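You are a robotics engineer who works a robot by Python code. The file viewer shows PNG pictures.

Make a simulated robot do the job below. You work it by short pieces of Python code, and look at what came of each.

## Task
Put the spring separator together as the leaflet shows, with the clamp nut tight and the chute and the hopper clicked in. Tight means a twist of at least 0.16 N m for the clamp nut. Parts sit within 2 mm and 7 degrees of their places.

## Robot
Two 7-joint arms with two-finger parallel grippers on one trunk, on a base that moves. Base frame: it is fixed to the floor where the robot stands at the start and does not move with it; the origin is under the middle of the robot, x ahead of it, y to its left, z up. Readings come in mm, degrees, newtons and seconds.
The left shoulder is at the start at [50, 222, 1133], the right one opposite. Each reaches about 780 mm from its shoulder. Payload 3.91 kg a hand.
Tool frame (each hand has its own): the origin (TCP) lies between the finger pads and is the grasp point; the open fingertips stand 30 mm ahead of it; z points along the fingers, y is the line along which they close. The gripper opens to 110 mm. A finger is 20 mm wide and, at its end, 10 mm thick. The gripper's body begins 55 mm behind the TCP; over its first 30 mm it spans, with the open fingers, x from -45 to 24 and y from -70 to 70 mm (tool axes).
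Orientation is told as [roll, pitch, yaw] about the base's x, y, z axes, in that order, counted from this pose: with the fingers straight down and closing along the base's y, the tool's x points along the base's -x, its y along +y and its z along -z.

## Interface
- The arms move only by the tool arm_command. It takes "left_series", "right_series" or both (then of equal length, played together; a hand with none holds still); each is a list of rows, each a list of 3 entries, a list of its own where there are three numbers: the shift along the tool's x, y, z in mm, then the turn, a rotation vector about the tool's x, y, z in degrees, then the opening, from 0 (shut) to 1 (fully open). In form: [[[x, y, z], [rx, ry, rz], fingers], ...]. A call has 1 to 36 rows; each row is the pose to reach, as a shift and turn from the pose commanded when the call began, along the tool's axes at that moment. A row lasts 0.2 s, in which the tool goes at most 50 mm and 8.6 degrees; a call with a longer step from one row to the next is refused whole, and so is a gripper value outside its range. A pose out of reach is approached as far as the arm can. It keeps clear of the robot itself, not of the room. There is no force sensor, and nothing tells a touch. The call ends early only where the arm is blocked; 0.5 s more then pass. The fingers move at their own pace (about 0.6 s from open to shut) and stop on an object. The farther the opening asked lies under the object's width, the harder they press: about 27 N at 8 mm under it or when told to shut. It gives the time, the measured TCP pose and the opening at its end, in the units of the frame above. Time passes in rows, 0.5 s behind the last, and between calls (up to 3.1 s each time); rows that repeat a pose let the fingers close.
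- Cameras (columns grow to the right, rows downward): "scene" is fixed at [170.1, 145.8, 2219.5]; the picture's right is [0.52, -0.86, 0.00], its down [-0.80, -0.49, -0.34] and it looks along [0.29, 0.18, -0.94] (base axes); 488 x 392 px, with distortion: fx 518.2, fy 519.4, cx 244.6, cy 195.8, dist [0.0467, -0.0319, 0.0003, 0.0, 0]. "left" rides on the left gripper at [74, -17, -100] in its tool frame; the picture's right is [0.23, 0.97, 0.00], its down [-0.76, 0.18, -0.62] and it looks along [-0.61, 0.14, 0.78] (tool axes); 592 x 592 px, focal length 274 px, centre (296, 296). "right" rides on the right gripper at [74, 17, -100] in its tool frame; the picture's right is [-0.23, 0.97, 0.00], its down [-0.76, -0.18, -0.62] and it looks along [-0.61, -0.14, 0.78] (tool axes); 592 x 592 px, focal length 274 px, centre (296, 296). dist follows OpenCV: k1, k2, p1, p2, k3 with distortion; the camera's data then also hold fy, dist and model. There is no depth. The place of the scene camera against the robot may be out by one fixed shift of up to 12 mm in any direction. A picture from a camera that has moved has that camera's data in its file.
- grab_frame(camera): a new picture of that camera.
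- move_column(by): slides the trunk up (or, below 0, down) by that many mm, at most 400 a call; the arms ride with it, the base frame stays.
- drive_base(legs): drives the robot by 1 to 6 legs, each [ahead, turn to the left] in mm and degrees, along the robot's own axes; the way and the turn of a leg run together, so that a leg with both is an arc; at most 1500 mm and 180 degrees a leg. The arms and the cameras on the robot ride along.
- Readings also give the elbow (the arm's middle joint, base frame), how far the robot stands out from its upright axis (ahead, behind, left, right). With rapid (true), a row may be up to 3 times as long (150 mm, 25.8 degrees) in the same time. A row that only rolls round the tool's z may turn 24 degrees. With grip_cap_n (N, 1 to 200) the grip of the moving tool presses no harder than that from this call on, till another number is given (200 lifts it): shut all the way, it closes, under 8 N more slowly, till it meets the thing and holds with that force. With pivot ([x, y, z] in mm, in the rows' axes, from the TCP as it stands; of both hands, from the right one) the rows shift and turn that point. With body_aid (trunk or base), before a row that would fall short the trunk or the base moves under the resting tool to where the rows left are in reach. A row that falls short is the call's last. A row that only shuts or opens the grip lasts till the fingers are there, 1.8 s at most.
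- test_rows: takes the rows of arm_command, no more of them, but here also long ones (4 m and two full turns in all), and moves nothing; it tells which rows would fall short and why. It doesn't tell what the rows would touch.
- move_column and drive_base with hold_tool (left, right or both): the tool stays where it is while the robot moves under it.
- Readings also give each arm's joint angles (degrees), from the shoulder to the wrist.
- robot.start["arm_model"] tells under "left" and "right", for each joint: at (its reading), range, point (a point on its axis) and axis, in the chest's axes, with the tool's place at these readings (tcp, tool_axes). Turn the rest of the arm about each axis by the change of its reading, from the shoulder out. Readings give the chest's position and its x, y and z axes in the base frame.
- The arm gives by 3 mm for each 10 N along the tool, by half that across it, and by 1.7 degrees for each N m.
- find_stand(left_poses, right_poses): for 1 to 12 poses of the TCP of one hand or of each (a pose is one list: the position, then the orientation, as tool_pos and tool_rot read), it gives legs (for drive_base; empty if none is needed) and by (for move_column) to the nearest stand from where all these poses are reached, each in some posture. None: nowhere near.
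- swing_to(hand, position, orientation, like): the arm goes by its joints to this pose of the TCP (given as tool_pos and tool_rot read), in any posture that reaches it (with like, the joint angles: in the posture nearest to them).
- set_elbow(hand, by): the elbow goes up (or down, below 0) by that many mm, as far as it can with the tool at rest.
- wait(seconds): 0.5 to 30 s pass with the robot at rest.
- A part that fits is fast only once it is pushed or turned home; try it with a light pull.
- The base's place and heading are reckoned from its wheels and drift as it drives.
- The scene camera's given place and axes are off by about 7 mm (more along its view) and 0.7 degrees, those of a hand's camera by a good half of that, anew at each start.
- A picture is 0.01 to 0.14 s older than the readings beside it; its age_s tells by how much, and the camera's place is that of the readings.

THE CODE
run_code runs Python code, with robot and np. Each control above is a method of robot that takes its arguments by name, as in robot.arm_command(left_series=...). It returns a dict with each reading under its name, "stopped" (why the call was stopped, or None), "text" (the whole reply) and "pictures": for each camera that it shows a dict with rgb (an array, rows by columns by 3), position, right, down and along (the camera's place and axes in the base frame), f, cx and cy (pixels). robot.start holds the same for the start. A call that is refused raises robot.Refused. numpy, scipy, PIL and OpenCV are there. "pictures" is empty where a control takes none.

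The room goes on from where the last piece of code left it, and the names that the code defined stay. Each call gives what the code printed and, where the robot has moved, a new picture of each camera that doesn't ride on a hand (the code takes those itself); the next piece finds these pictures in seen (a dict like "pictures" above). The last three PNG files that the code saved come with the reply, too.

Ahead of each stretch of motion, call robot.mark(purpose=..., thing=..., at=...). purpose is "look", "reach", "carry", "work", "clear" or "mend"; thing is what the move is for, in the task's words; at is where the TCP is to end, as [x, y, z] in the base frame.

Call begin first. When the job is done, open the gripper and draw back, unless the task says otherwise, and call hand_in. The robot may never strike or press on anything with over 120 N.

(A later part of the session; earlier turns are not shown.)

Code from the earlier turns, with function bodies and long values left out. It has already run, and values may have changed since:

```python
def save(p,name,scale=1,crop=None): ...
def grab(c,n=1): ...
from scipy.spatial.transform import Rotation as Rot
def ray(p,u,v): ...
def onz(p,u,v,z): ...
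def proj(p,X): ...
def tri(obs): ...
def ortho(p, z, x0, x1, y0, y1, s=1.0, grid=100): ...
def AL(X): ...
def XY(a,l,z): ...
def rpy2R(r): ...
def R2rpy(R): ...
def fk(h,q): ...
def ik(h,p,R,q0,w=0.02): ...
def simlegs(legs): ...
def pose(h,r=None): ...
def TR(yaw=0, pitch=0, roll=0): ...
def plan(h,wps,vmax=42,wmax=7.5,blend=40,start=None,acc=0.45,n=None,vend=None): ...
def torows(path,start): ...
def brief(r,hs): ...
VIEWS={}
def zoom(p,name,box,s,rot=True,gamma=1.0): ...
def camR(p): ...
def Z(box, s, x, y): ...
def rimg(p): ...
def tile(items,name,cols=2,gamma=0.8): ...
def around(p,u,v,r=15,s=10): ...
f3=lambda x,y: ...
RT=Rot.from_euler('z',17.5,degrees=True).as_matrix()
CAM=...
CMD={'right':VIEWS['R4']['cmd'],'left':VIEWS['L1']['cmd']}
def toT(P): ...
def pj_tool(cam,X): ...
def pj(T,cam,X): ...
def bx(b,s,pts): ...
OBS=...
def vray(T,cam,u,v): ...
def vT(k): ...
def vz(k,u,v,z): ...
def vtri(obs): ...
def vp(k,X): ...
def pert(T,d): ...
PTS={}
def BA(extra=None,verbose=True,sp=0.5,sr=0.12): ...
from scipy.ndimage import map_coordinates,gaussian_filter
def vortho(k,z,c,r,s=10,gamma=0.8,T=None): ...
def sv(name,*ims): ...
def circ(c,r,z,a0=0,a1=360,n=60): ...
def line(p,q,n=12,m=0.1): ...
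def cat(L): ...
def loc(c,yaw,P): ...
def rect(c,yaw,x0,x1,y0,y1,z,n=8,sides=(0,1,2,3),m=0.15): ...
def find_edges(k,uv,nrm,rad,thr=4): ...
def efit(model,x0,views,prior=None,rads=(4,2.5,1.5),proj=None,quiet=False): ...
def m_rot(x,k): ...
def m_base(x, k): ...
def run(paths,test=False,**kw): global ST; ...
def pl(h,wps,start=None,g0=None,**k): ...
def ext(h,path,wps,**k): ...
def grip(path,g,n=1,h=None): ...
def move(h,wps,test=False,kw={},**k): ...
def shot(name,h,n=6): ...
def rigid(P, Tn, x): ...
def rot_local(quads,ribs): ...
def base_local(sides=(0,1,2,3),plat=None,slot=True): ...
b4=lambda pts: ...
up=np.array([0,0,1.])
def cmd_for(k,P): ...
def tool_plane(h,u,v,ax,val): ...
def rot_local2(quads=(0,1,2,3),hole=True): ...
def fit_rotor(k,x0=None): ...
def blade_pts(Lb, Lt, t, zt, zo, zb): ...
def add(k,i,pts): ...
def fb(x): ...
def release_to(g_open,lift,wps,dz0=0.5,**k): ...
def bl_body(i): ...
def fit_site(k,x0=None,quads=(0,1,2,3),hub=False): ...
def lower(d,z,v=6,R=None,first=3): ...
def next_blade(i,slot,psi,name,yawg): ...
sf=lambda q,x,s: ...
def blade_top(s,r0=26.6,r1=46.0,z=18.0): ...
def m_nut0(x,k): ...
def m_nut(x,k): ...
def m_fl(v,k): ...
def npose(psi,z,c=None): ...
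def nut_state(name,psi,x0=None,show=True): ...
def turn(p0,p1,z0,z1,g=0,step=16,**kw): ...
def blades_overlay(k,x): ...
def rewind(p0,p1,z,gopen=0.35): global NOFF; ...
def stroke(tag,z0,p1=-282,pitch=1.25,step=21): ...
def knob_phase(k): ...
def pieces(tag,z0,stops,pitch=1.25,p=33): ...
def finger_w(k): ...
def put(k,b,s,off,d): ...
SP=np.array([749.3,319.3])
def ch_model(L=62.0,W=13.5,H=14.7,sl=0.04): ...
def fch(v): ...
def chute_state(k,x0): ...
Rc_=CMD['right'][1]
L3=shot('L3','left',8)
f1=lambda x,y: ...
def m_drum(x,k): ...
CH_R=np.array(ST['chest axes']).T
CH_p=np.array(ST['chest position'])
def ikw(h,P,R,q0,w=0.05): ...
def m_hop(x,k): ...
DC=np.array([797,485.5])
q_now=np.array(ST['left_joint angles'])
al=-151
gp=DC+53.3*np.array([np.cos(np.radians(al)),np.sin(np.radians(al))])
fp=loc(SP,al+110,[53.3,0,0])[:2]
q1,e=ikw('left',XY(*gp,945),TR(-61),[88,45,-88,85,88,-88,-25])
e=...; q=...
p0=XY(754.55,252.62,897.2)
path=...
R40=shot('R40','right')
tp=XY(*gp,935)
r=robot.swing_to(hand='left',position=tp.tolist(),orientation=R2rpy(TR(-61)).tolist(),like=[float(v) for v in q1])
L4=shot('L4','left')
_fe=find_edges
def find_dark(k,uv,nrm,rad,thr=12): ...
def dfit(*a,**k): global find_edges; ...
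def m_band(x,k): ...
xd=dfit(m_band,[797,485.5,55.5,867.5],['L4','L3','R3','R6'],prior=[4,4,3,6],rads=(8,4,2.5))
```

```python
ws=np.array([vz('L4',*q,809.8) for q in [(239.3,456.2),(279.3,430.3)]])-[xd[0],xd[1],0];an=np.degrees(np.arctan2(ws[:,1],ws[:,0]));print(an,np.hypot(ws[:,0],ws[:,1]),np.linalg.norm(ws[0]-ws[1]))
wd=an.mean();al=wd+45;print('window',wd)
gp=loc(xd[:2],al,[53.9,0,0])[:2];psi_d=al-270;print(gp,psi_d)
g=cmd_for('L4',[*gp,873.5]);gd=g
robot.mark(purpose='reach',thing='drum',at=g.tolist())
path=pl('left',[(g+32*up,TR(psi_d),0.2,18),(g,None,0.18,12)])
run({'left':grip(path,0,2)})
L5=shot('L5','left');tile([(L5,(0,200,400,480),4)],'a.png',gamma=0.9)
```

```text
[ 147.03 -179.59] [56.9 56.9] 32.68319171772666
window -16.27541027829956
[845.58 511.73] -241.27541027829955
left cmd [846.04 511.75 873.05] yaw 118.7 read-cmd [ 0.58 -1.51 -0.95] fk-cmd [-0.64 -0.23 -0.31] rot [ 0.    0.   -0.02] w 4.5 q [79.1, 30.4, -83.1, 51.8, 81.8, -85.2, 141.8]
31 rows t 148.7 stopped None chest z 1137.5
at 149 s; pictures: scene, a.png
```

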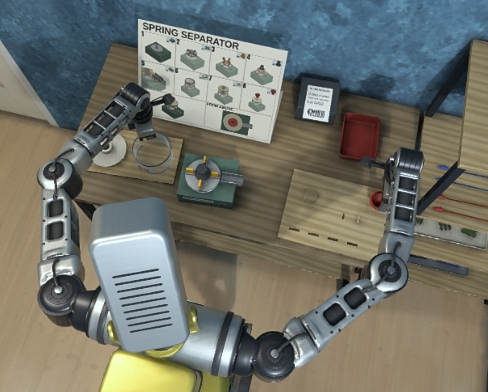

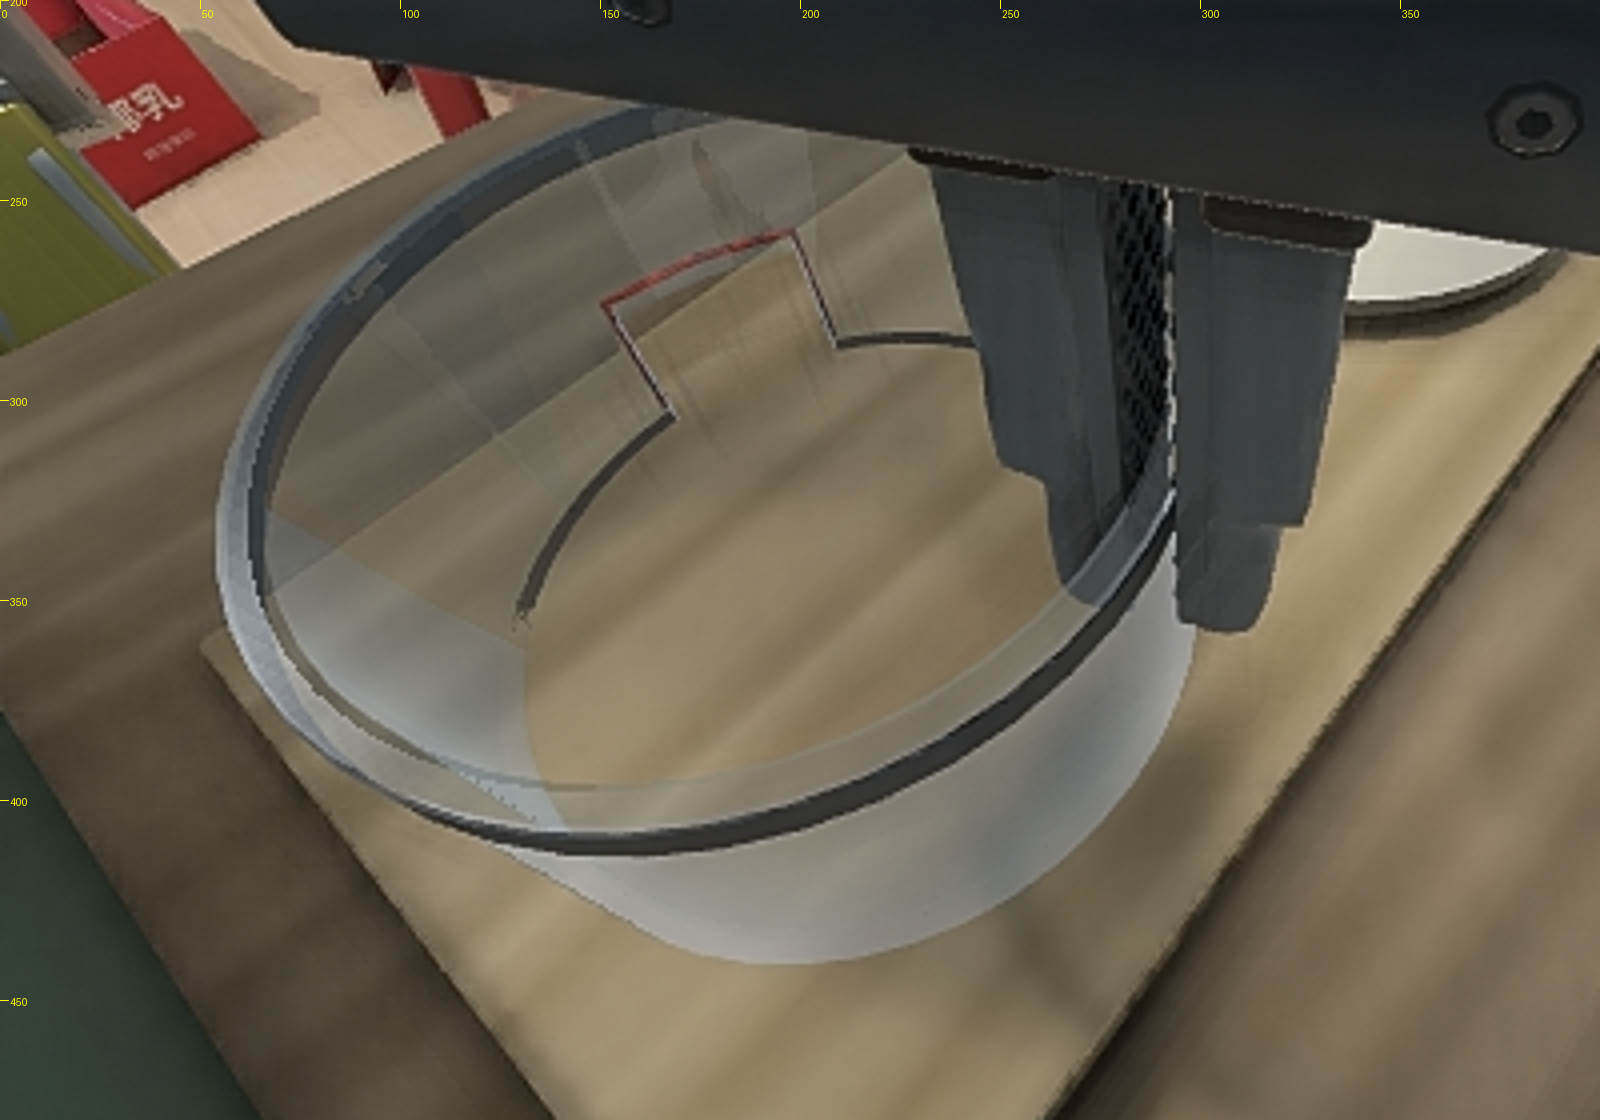

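```python
def m_band2(x,k): return cat([circ(x[:2],56.38,x[2],-115,15,50),circ(x[:2],56.0,x[2]-56,-105,-5,30)])
psi=118.7
def band_local(a0=-45,a1=-140): return circ((0,0),56.38,0,a1,a0,50)
T=vT('L5')
xb5=dfit(lambda x,k:circ(x[:2],56.38,x[2],-95,10,60),[798.7,485.8,865],['L5'],prior=[3,3,0.5],rads=(6,3,2))
xb6=efit(lambda x,k:circ(x[:2],56.1,x[2],-60,15,50),[798.7,485.8,809.2],['L5'],prior=[3,3,0.5],rads=(4,2,1.5))
print('band in tool',(xb5-T[0])@T[1],'bottom in tool',(xb6-T[0])@T[1])
tile([(L5,(40,215,320,455),5,[(vp('L5',circ(xb5,56.38,xb5[2],n=90)[0]),'red'),(vp('L5',circ(xb6,56.1,xb6[2],n=90)[0]),'yellow'),(vp('L5',circ(xb6,51.8,xb6[2],n=90)[0]),'cyan')])],'a.png',gamma=0.9)
tile([(L5,(140,245,220,315),12)],'b.png')
```

```text
fit [798.54 486.07 864.7 ] sd [0.15 0.04 0.33] med px 0.08 n 62
fit [798.96 486.39 809.02] sd [0.14 0.07 0.51] med px 0.08 n 53
band in tool [-0.31 54.    8.34] bottom in tool [-0.39 53.47 64.03]
at 149 s; pictures: a.png, b.png
```

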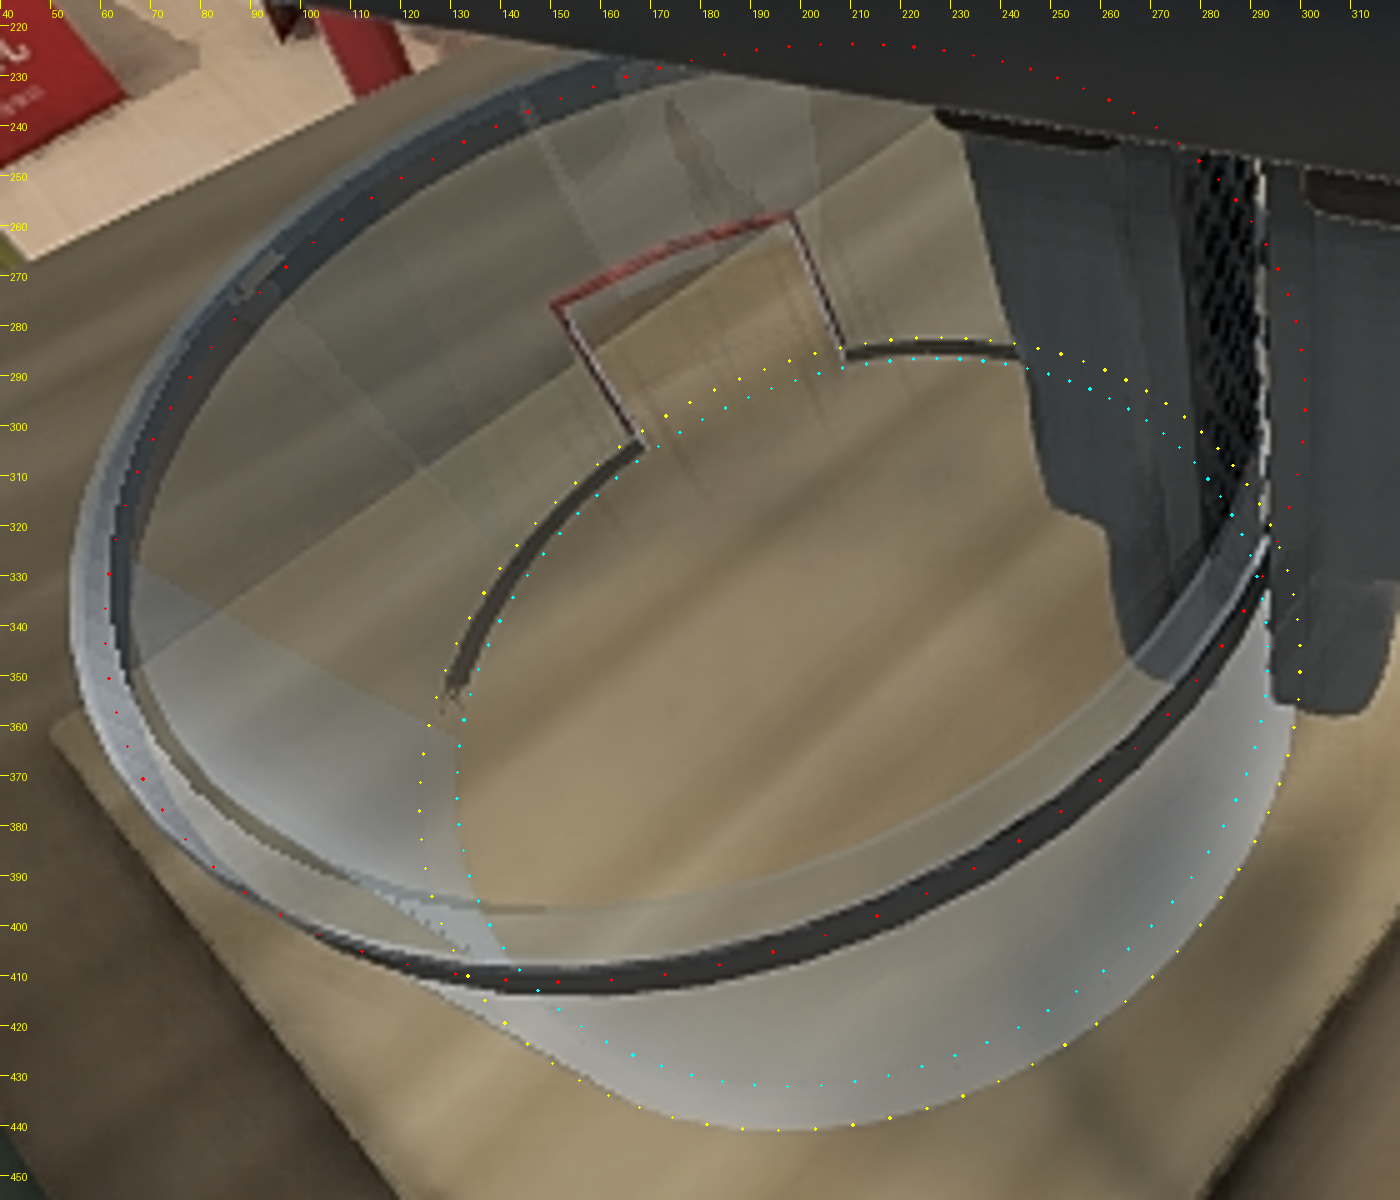

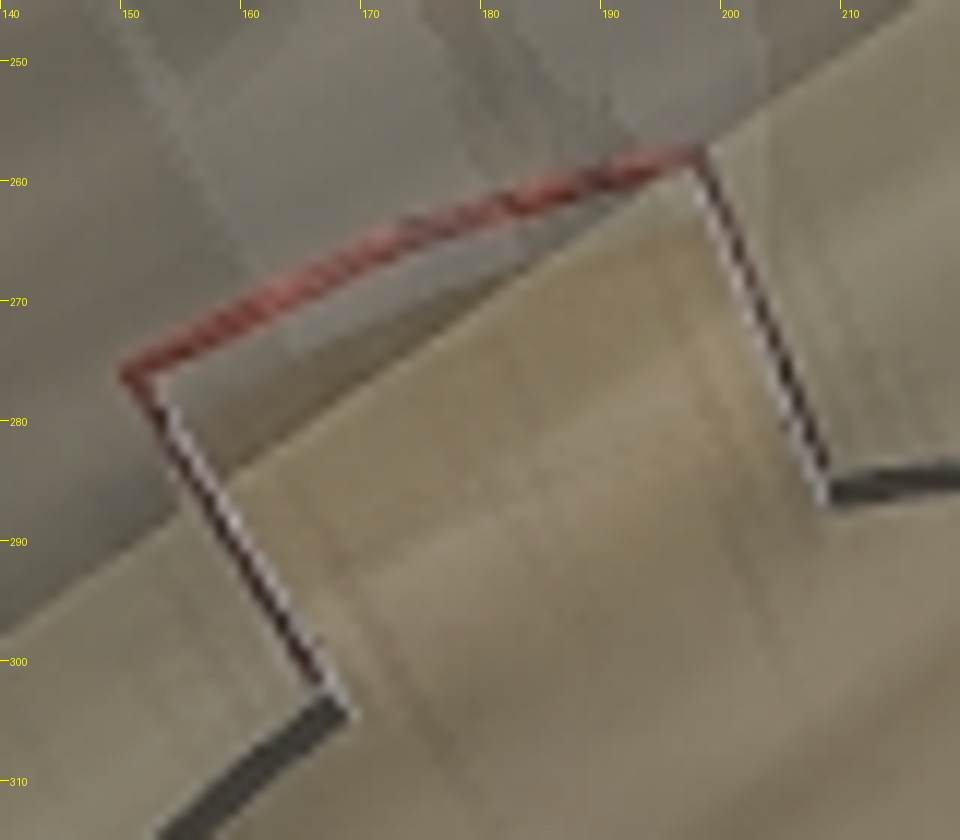

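```python
DOFF=np.array([-0.4,53.6,0])
wc=np.array([tool_plane('left',u,v,2,64.0) for u,v in [(169.5,304.7),(208.8,287.2)]])-DOFF
wm=wc.mean(0);ww=T[1]@wm;wd=np.degrees(np.arctan2(ww[1],ww[0]))%360;print(wc,np.linalg.norm(wc[0]-wc[1]),'window dir',wd)
psi0=118.72;psi1=psi0+((4.15-90)-wd);print(psi0,psi1)
def dpose(c,psi,z): R=TR(psi);return XY(c[0],c[1],z)-R@DOFF,R
c0=AL(CMD['left'][0]+CMD['left'][1]@DOFF)
cp=plan('left',[(XY(c0[0],c0[1],1004),TR(0),0,22),(XY(*SP,1004),None,0,22),(XY(*SP,954),None,0,14)],start=(XY(*c0),TR(0)),blend=18)
n=len(cp);w=np.ones(n);w[0]=0;w[1]=w[-3]=0.5;w[-2:]=0;s=np.cumsum(w)/w.sum();print(n,(psi1-psi0)/w.sum())
path=[(*dpose(AL(p)[:2],psi0+(psi1-psi0)*t,p[2]),0) for (p,_,_),t in zip(cp,s)]
for (p,R,g_),(c,_,_) in zip(path,cp): print(AL(c).round(0),AL(p).round(0),round(R2rpy(R)[2]-17.5))
run({'left':path},test=True)
```

```text
[[-24.15  46.65  64.  ]
 [-46.54  25.6   64.  ]] 30.732136186318492 window dir 164.3453520703994
118.72 -131.4753520703994
19 -16.679690138026626
[799. 486. 880.] [846. 512. 880.] 119
[799. 486. 899.] [849. 505. 899.] 110
[799. 486. 921.] [852. 489. 921.] 94
[799. 486. 942.] [851. 474. 942.] 77
[799. 486. 963.] [845. 459. 963.] 60
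[799. 486. 985.] [836. 447. 985.] 44
[ 796.  478. 1002.] [ 820.  430. 1002.] 27
[ 790.  458. 1004.] [ 799.  405. 1004.] 10
[ 784.  437. 1004.] [ 778.  384. 1004.] -6
[ 778.  417. 1004.] [ 757.  367. 1004.] -23
[ 772.  396. 1004.] [ 738.  355. 1004.] -40
[ 766.  376. 1004.] [ 721.  346. 1004.] -56
[ 760.  355. 1004.] [ 709.  340. 1004.] -73
[ 754.  335. 1004.] [ 700.  335. 1004.] -90
[750. 322. 997.] [699. 338. 997.] -106
[749. 319. 984.] [705. 349. 984.] -123
[749. 319. 971.] [709. 355. 971.] -131
[749. 319. 958.] [709. 355. 958.] -131
[749. 319. 954.] [709. 355. 954.] -131
19 rows left hand would fall short: row 13, 14, 15, 16, 17, 18, 19 (row 13: joint 3, 7 at its end (1 is at the shoulder); short by 8.0 mm and 157.0 degrees; another posture of the arm reaches the last pose; with body_aid the robot looks for a place from which the rows are in reach)
at 149 s; pictures: scene
```

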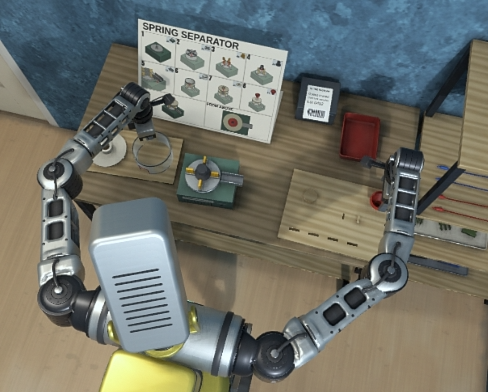

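```python
def torows(path,start):
    p0,R0_=start;out=[];prev=np.zeros(3)
    for p,R,g in path:
        rv=Rot.from_matrix(R0_.T@R).as_rotvec(degrees=True);n=np.linalg.norm(rv)
        if n>1e-6:
            alt=rv*(n-360)/n
            if np.linalg.norm(alt-prev)<np.linalg.norm(rv-prev): rv=alt
        prev=rv
        out.append([[round(float(x),2) for x in R0_.T@(p-p0)],[round(float(x),3) for x in rv],round(min(1,max(0,g)),4)])
    return out
r=run({'left':path},test=True)
if 'every row is in reach' in r['text']:
    robot.mark(purpose='carry',thing='drum',at=dpose(SP,psi1,924)[0].tolist())
    run({'left':path})
    L6=shot('L6','left');tile([(L6,(0,200,450,560),4)],'a.png',gamma=0.9)
```

```text
19 rows every row is in reach
Traceback (most recent call last):
  File "code83", line 15, in <module>
    run({'left':path})
    ~~~^^^^^^^^^^^^^^^
  File "code19", line 8, in run
    r=robot.arm_command(**{h+'_series':torows(v[i:i+36],CMD[h]) for h,v in paths.items()},**kw)
Refused: row 3 steps farther than a row can; nothing moved
at 149 s; pictures: scene
```

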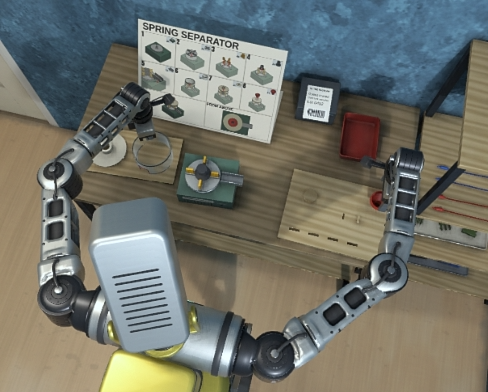

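```python
cp=plan('left',[(XY(c0[0],c0[1],1004),TR(0),0,14),(XY(*SP,1004),None,0,12),(XY(*SP,954),None,0,10)],start=(XY(*c0),TR(0)),blend=18,n=33)
n=len(cp);w=np.ones(n);w[0]=0;w[1]=w[-2]=0.5;w[-1]=0;s=np.cumsum(w)/w.sum();print(n,(psi1-psi0)/w.sum())
path=[(*dpose(AL(p)[:2],psi0+(psi1-psi0)*t,p[2]),0) for (p,_,_),t in zip(cp,s)]
robot.mark(purpose='carry',thing='drum',at=dpose(SP,psi1,924)[0].tolist())
run({'left':path})
L6=shot('L6','left');tile([(L6,(0,200,450,560),4)],'a.png',gamma=0.9)
```

```text
33 -8.339845069013313
left cmd [709.41 355.1  954.  ] yaw -131.5 read-cmd [-1.29  0.21 -0.2 ] fk-cmd [-0.4  -0.97 -0.31] rot [ 0.06  0.22 -0.12] w 4.5 q [85.1, 31.1, -82.6, 95.9, 86.4, -95.4, -65.2]
33 rows t 156.0 stopped None chest z 1138.7
at 156 s; pictures: scene, a.png
```

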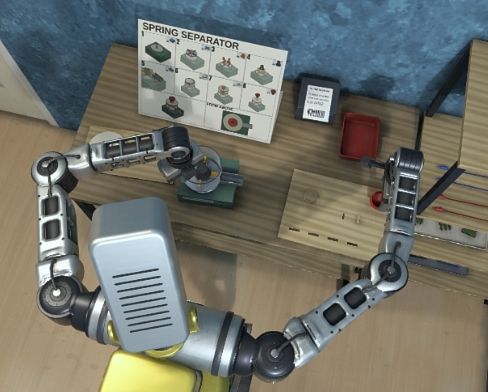

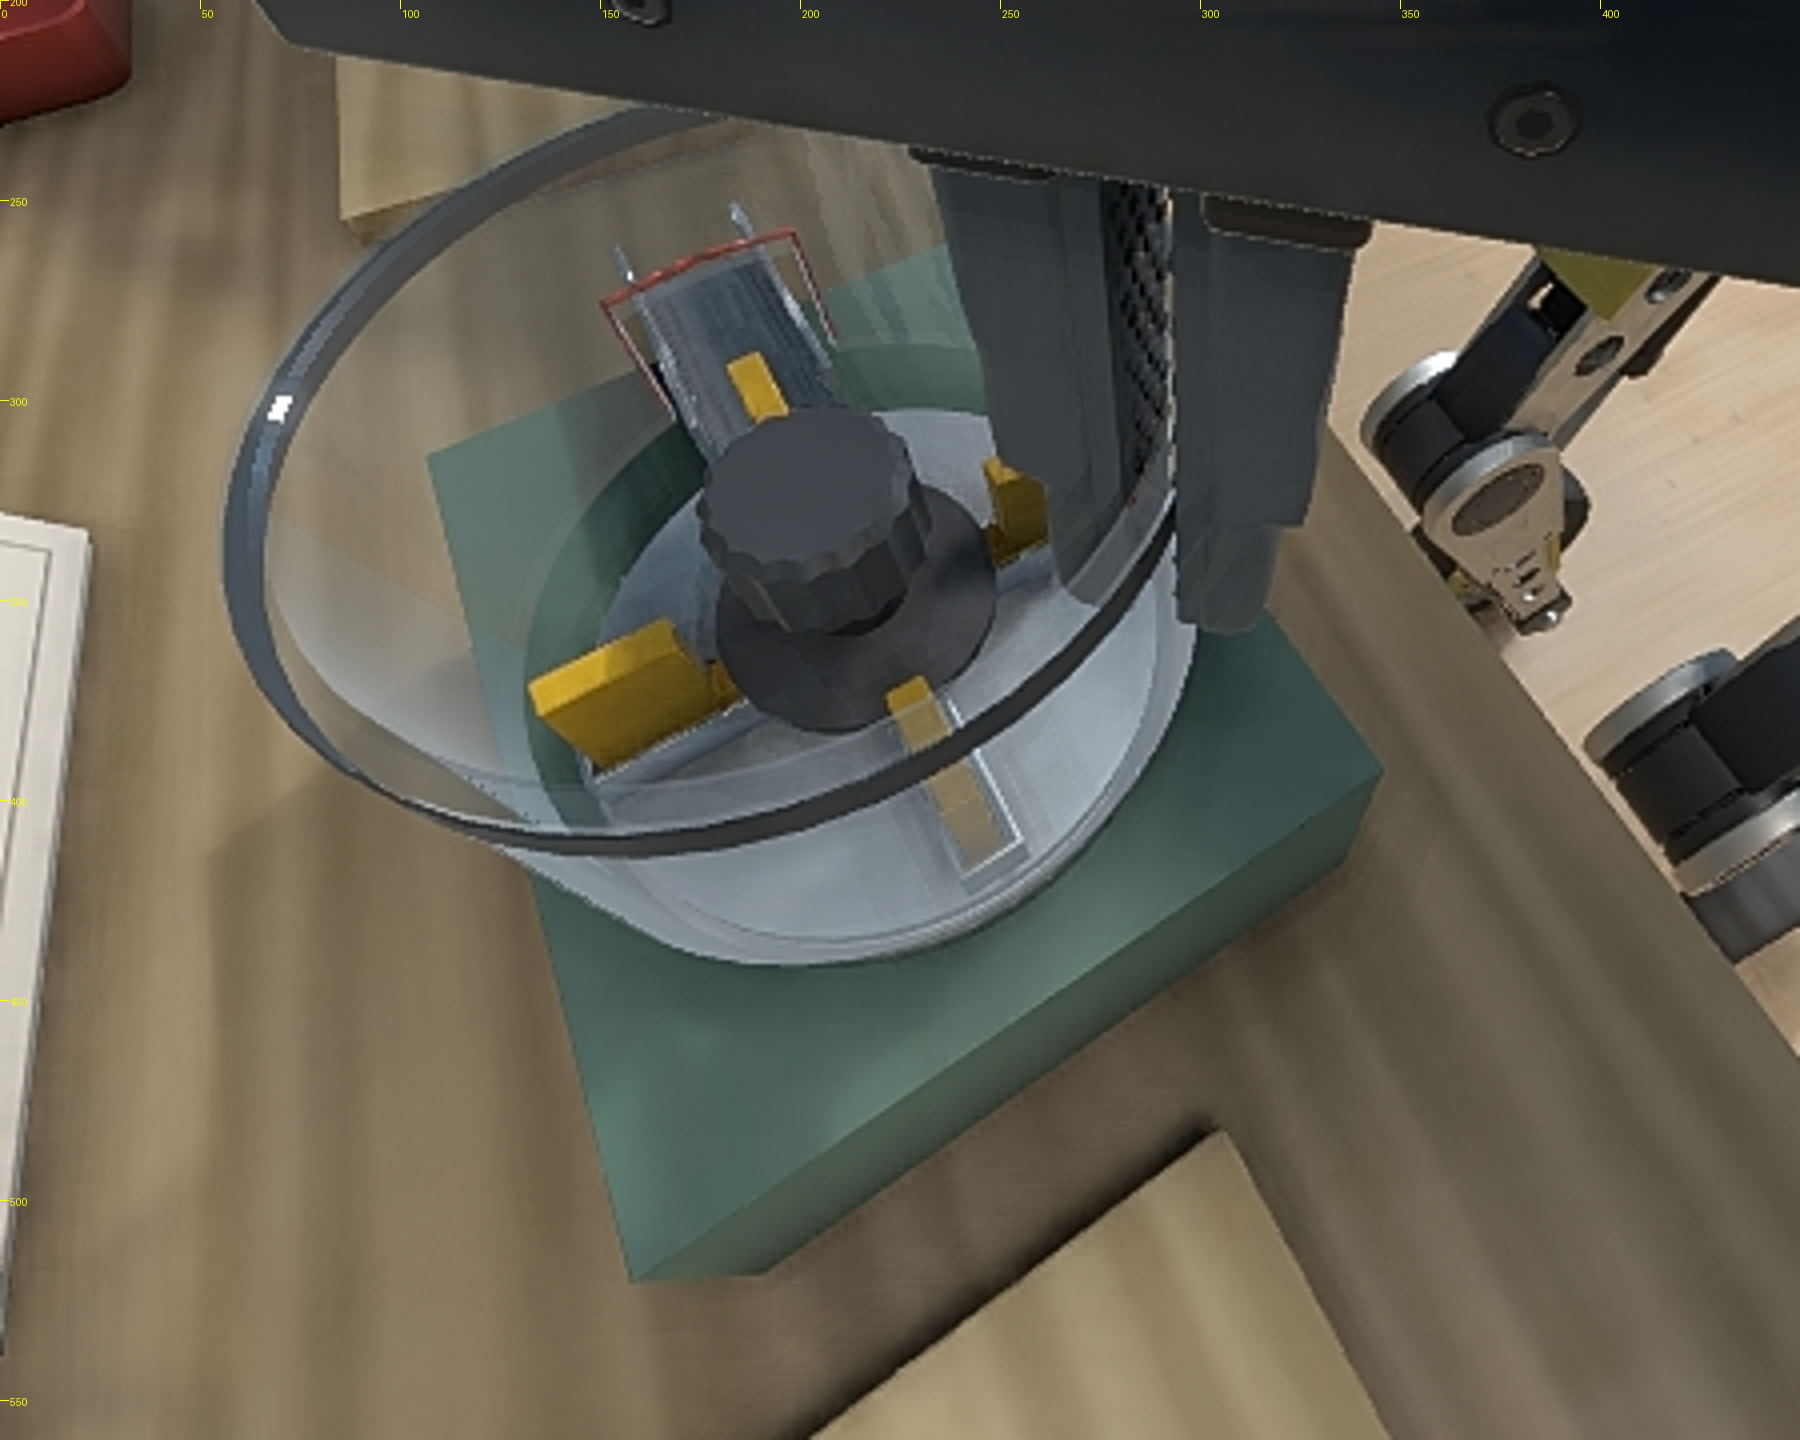

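```python
x,M=fit_site('L6',[*SP,883.4,0,0,4.15]);T=vT('L6')
dc=T[0]+T[1]@(DOFF+[0,0,64])
xb6=efit(lambda v,k:circ(v[:2],56.1,v[2],50,125,50),dc,['L6'],prior=[3,3,0.3],rads=(3,2,1.5))
print('drum bottom',xb6,'in tool',(xb6-T[0])@T[1],'offset to site',xb6-x[:3])
wpts=np.array([T[0]+T[1]@(q+DOFF) for q in wc]);print([sf(q,x,-90) for q in wpts])
ch=np.array([loc(x[:2],x[5]-90,[r_,s_*13.6,x[2]-23.7+22.05-(r_-53)*0.059]) for r_ in (53,84,115) for s_ in (-1,1)])
tile([(L6,(90,220,360,530),5,[(vp('L6',rigid(*M,x)[0]),'red'),(vp('L6',circ(xb6,56.1,xb6[2],n=90)[0]),'yellow'),(vp('L6',ch),'cyan')])],'a.png',gamma=0.9)
```

```text
fit [749.82 318.87 884.67  -0.06  -0.29   4.29] sd [0.06 0.04 0.13 0.07 0.1  0.05] med px 0.17 n 172
fit [749.2  319.49 889.86] sd [0.09 0.1  0.37] med px 0.21 n 46
drum bottom [749.2  319.49 889.86] in tool [-0.33 53.4  64.14] offset to site [-0.62  0.62  5.19]
[array([ 49.8 ,  14.75, 890.  ]), array([ 50.34, -15.97, 890.  ])]
at 156 s; pictures: a.png
```

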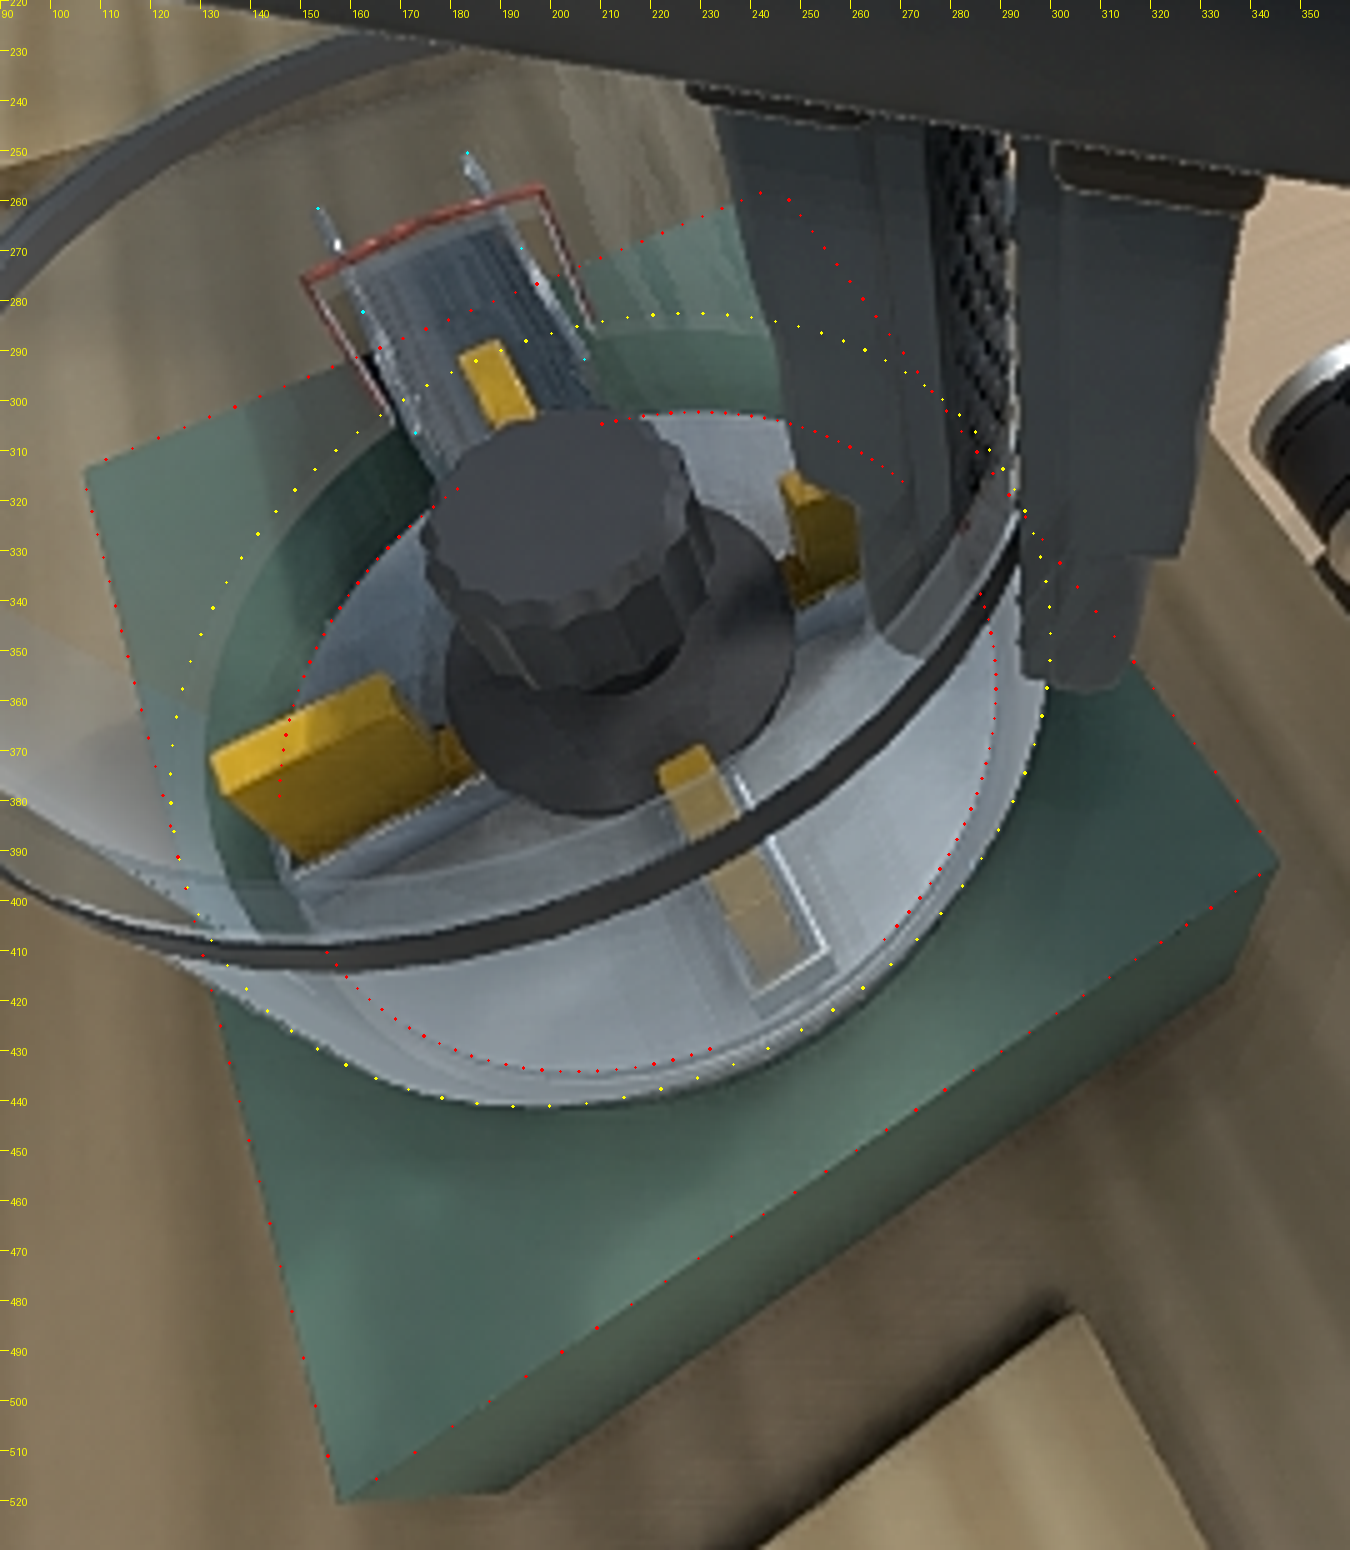

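```python
c=np.array([749.8,318.8]);ps=psi1
move('left',[(*dpose(c,ps,950),0,7),(dpose(c,ps,924.3)[0],None,0,7)],blend=1.5)
L7=shot('L7','left');x7,M=fit_site('L7',x-[0,0,1,0,0,0]);T=vT('L7')
xb7=efit(lambda v,k:circ(v[:2],56.1,v[2],50,125,50),T[0]+T[1]@(DOFF+[0,0,64]),['L7'],prior=[3,3,0.3],rads=(3,2,1.5))
print('in tool',(xb7-T[0])@T[1],'offset to site',xb7-x7[:3]+[0,0,23.7])
tile([(L7,(40,215,380,520),4,[(vp('L7',rigid(*M,x7)[0]),'red'),(vp('L7',circ(xb7,56.1,xb7[2],n=90)[0]),'yellow')])],'a.png',gamma=0.9)
```

```text
left cmd [709.91 354.6  924.3 ] yaw -131.5 read-cmd [ 0.57 -0.14  2.7 ] fk-cmd [-0.54 -0.43  1.4 ] rot [ 0.22 -0.06 -0.02] w 4.5 q [82.2, 31.2, -84.0, 95.8, 83.5, -92.6, -65.4]
6 rows t 157.4 stopped None chest z 1138.8
fit [749.76 318.48 882.61  -0.21  -0.09   4.36] sd [0.06 0.04 0.09 0.06 0.08 0.04] med px 0.16 n 157
fit [749.77 318.92 860.25] sd [0.07 0.08 0.3 ] med px 0.06 n 53
in tool [-0.33 53.5  64.05] offset to site [0.01 0.44 1.34]
at 157 s; pictures: scene, a.png
```

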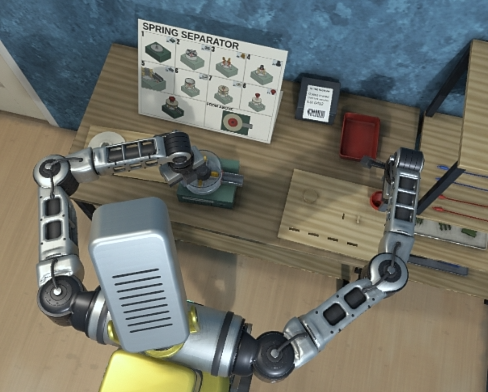

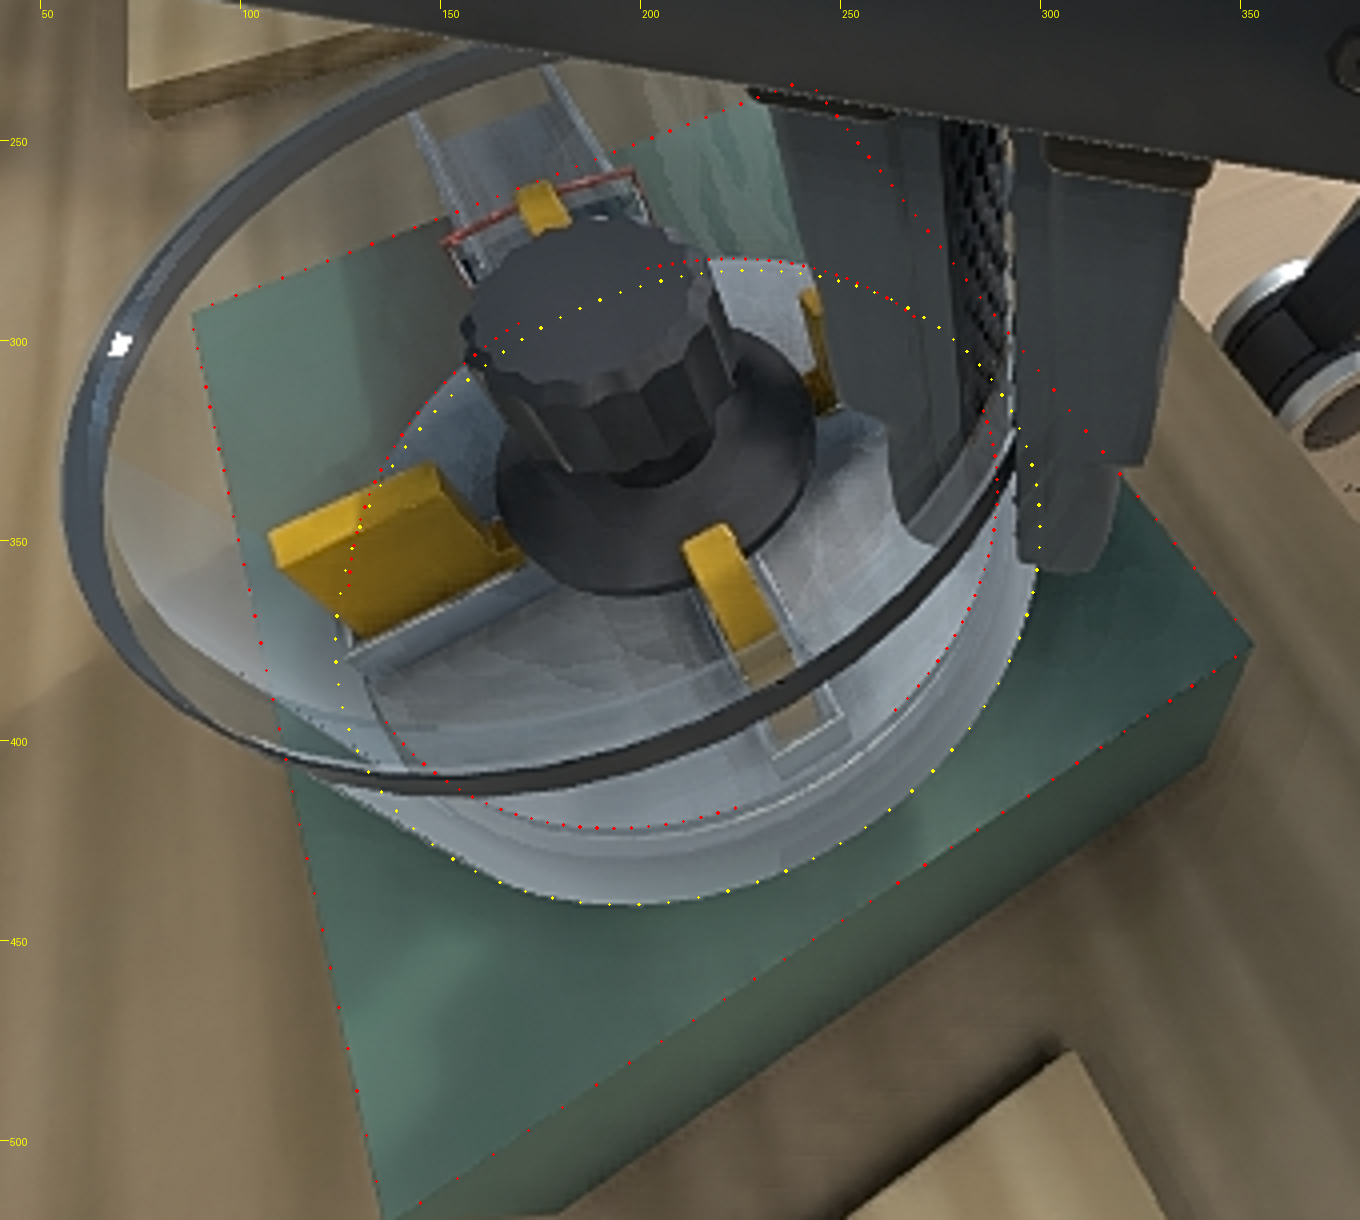

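```python
def m_lid(x,k):
    if k=='L4': return cat([circ(x[:2],x[2],x[3],-170,-20,40),circ(x[:2],x[4],x[5],-150,-30,20)])
    return cat([circ(x[:2],x[2],x[3],n=50),circ(x[:2],x[4],x[5],n=24)])
c0=vtri([('L3',288.8,313),('R1',592-1087/2,592-459/2)]);print(c0)
xl=efit(m_lid,[c0[0][0],c0[0][1],55,820,11,c0[0][2]],['L3','R1','L4'],prior=[4,4,3,6,2,4],rads=(5,3,2))
tile([(L3,(245,285,330,355),8,[(vp('L3',m_lid(xl,'L3')[0]),'red')]),(L4,(0,440,170,592),4,[(vp('L4',m_lid(xl,'L4')[0]),'red')])],'b.png',gamma=1.2)
robot.mark(purpose='clear',thing='drum',at=(CMD['left'][0]+50*up).tolist())
p0=CMD['left'][0];run({'left':[(p0+1.5*up,CMD['left'][1],0.14)]})
L8=shot('L8','left');x8,M=fit_site('L8',x7+[0,0,1.5,0,0,0])
xb8=efit(lambda v,k:circ(v[:2],56.1,v[2],50,125,50),x8[:3]-[0,0,22.5],['L8'],prior=[3,3,0.3],rads=(3,2,1.5))
xt8=dfit(lambda v,k:circ(v[:2],56.38,v[2],-60,125,90),x8[:3]+[0,0,33],['L8'],prior=[3,3,2],rads=(6,3,2))
print('bottom',xb8-x8[:3]+[0,0,23.7],'band',xt8-x8[:3]+[0,0,23.7])
robot.mark(purpose='reach',thing='lid',at=XY(xl[0],xl[1],853).tolist())
move('left',[(p0+25*up,None,0.14,25),(p0+65*up,None,0.16),(XY(xl[0]-8,xl[1]-35,965),TR(-100),0.5),(XY(xl[0],xl[1],900),None,0.5,25)],blend=30)
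L9=shot('L9','left');tile([(L9,(130,230,470,530),4)],'a.png',gamma=1.2)
```

```text
(array([788.51, 629.23, 832.49]), array([0.7, 0.7]))
fit [788.04 629.14  57.95 815.81  11.69 833.13] sd [0.14 0.15 0.08 0.29 0.08 0.28] med px 0.22 n 206
left cmd [709.91 354.6  925.8 ] yaw -131.5 read-cmd [ 0.12 -0.21  1.1 ] fk-cmd [-1.   -0.42 -0.14] rot [ 0.22 -0.06 -0.02] w 15.3 q [82.2, 31.2, -84.0, 95.9, 83.5, -92.7, -65.4]
1 rows t 158.1 stopped None chest z 1138.7
fit [750.28 318.61 884.44  -0.12  -0.15   4.34] sd [0.06 0.04 0.09 0.06 0.08 0.04] med px 0.18 n 159
fit [749.89 318.93 861.87] sd [0.08 0.08 0.31] med px 0.08 n 53
fit [750.03 318.93 918.27] sd [0.05 0.05 0.09] med px 0.12 n 92
bottom [-0.39  0.33  1.12] band [-0.24  0.32 57.52]
left cmd [788.04 629.14 900.  ] yaw -100.0 read-cmd [0.58 0.77 1.5 ] fk-cmd [ 0.16 -0.22  2.02] rot [-0.1   0.02  0.  ] w 55.3 q [80.3, 52.8, -82.9, 69.1, 84.8, -87.2, -81.9]
13 rows t 161.1 stopped None chest z 1137.9
at 161 s; pictures: scene, b.png, a.png
```

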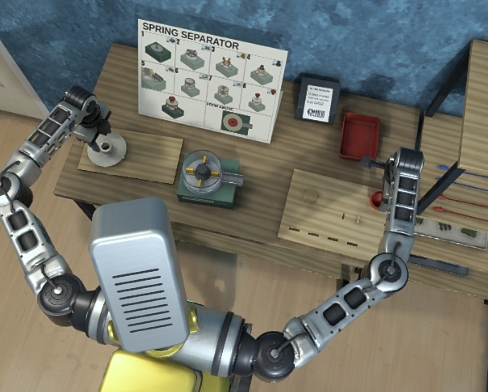

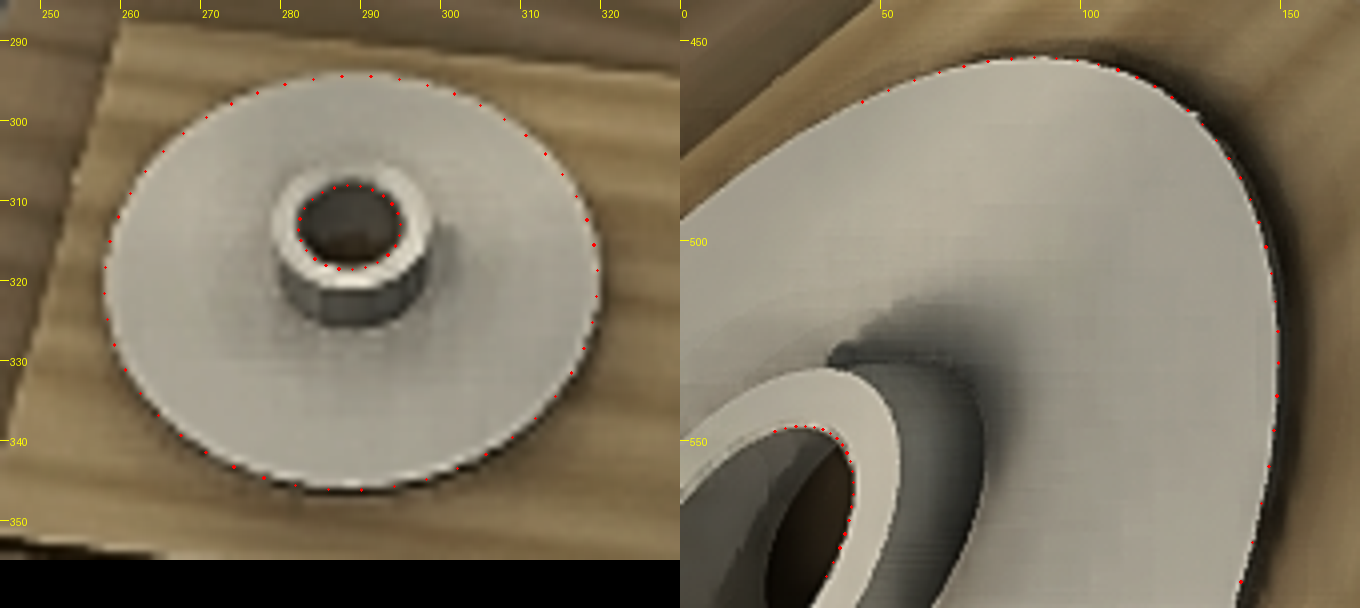

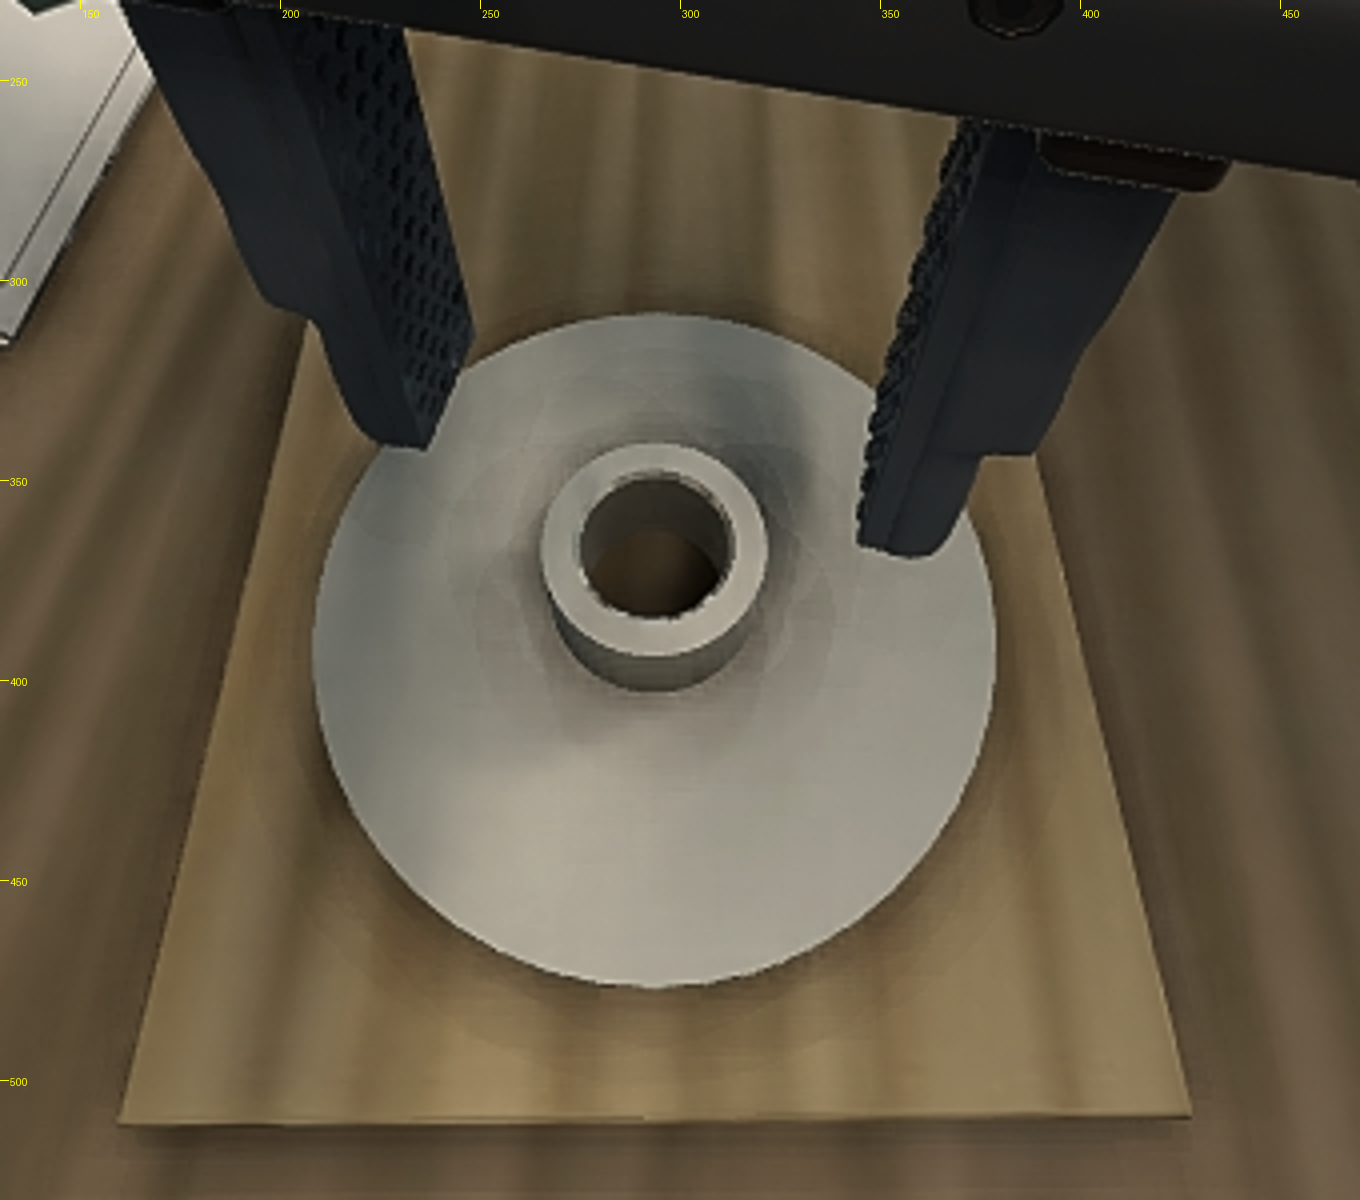

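```python
print('left board',PTS['lbFR'],PTS['lbBR'],vtri([('L9',130+1191/4,230+1117/4),('L3',242,351.8)]),vtri([('L9',130+118/4,230+1123/4),('L3',260.2,287.2)]))
for (u,v) in [(151.0,276.3),(198.2,258.0)]:
    o,d=vray((np.zeros(3),np.eye(3)),CAM['left'],u,v);ts=np.linspace(120,260,2000);P_=o+ts[:,None]*d;i=np.argmin(np.abs(np.hypot(P_[:,0]+0.4,P_[:,1]-53.6)-56.9)+1e3*(ts<170));print('window top above bottom',64-P_[i,2])
def m_lid2(v,k): return cat([circ(v[:2],57.95,v[2],n=90),circ(v[:2],v[3],v[2]+v[4],n=40),circ(v[:2],v[5],v[2]+v[4],n=30)])
xl2=efit(m_lid2,[788,629,814,17,17.3,11.7],['L9'],prior=[3,3,2,2,2,1],rads=(5,3,1.5))
tile([(L9,(190,295,400,490),6,[(vp('L9',m_lid2(xl2,0)[0]),'red')])],'a.png',gamma=1.2)
```

```text
left board [727.48 407.9  808.14] [876.32 417.82 806.89] (array([709.38, 696.79, 806.73]), array([0.28, 0.28])) (array([856.4 , 705.5 , 809.92]), array([0.37, 0.37]))
window top above bottom 27.70864194874514
window top above bottom 27.68503841359248
fit [788.07 628.74 815.71  18.01  17.68  12.09] sd [0.03 0.04 0.09 0.04 0.15 0.08] med px 0.11 n 156
at 161 s; pictures: a.png
```

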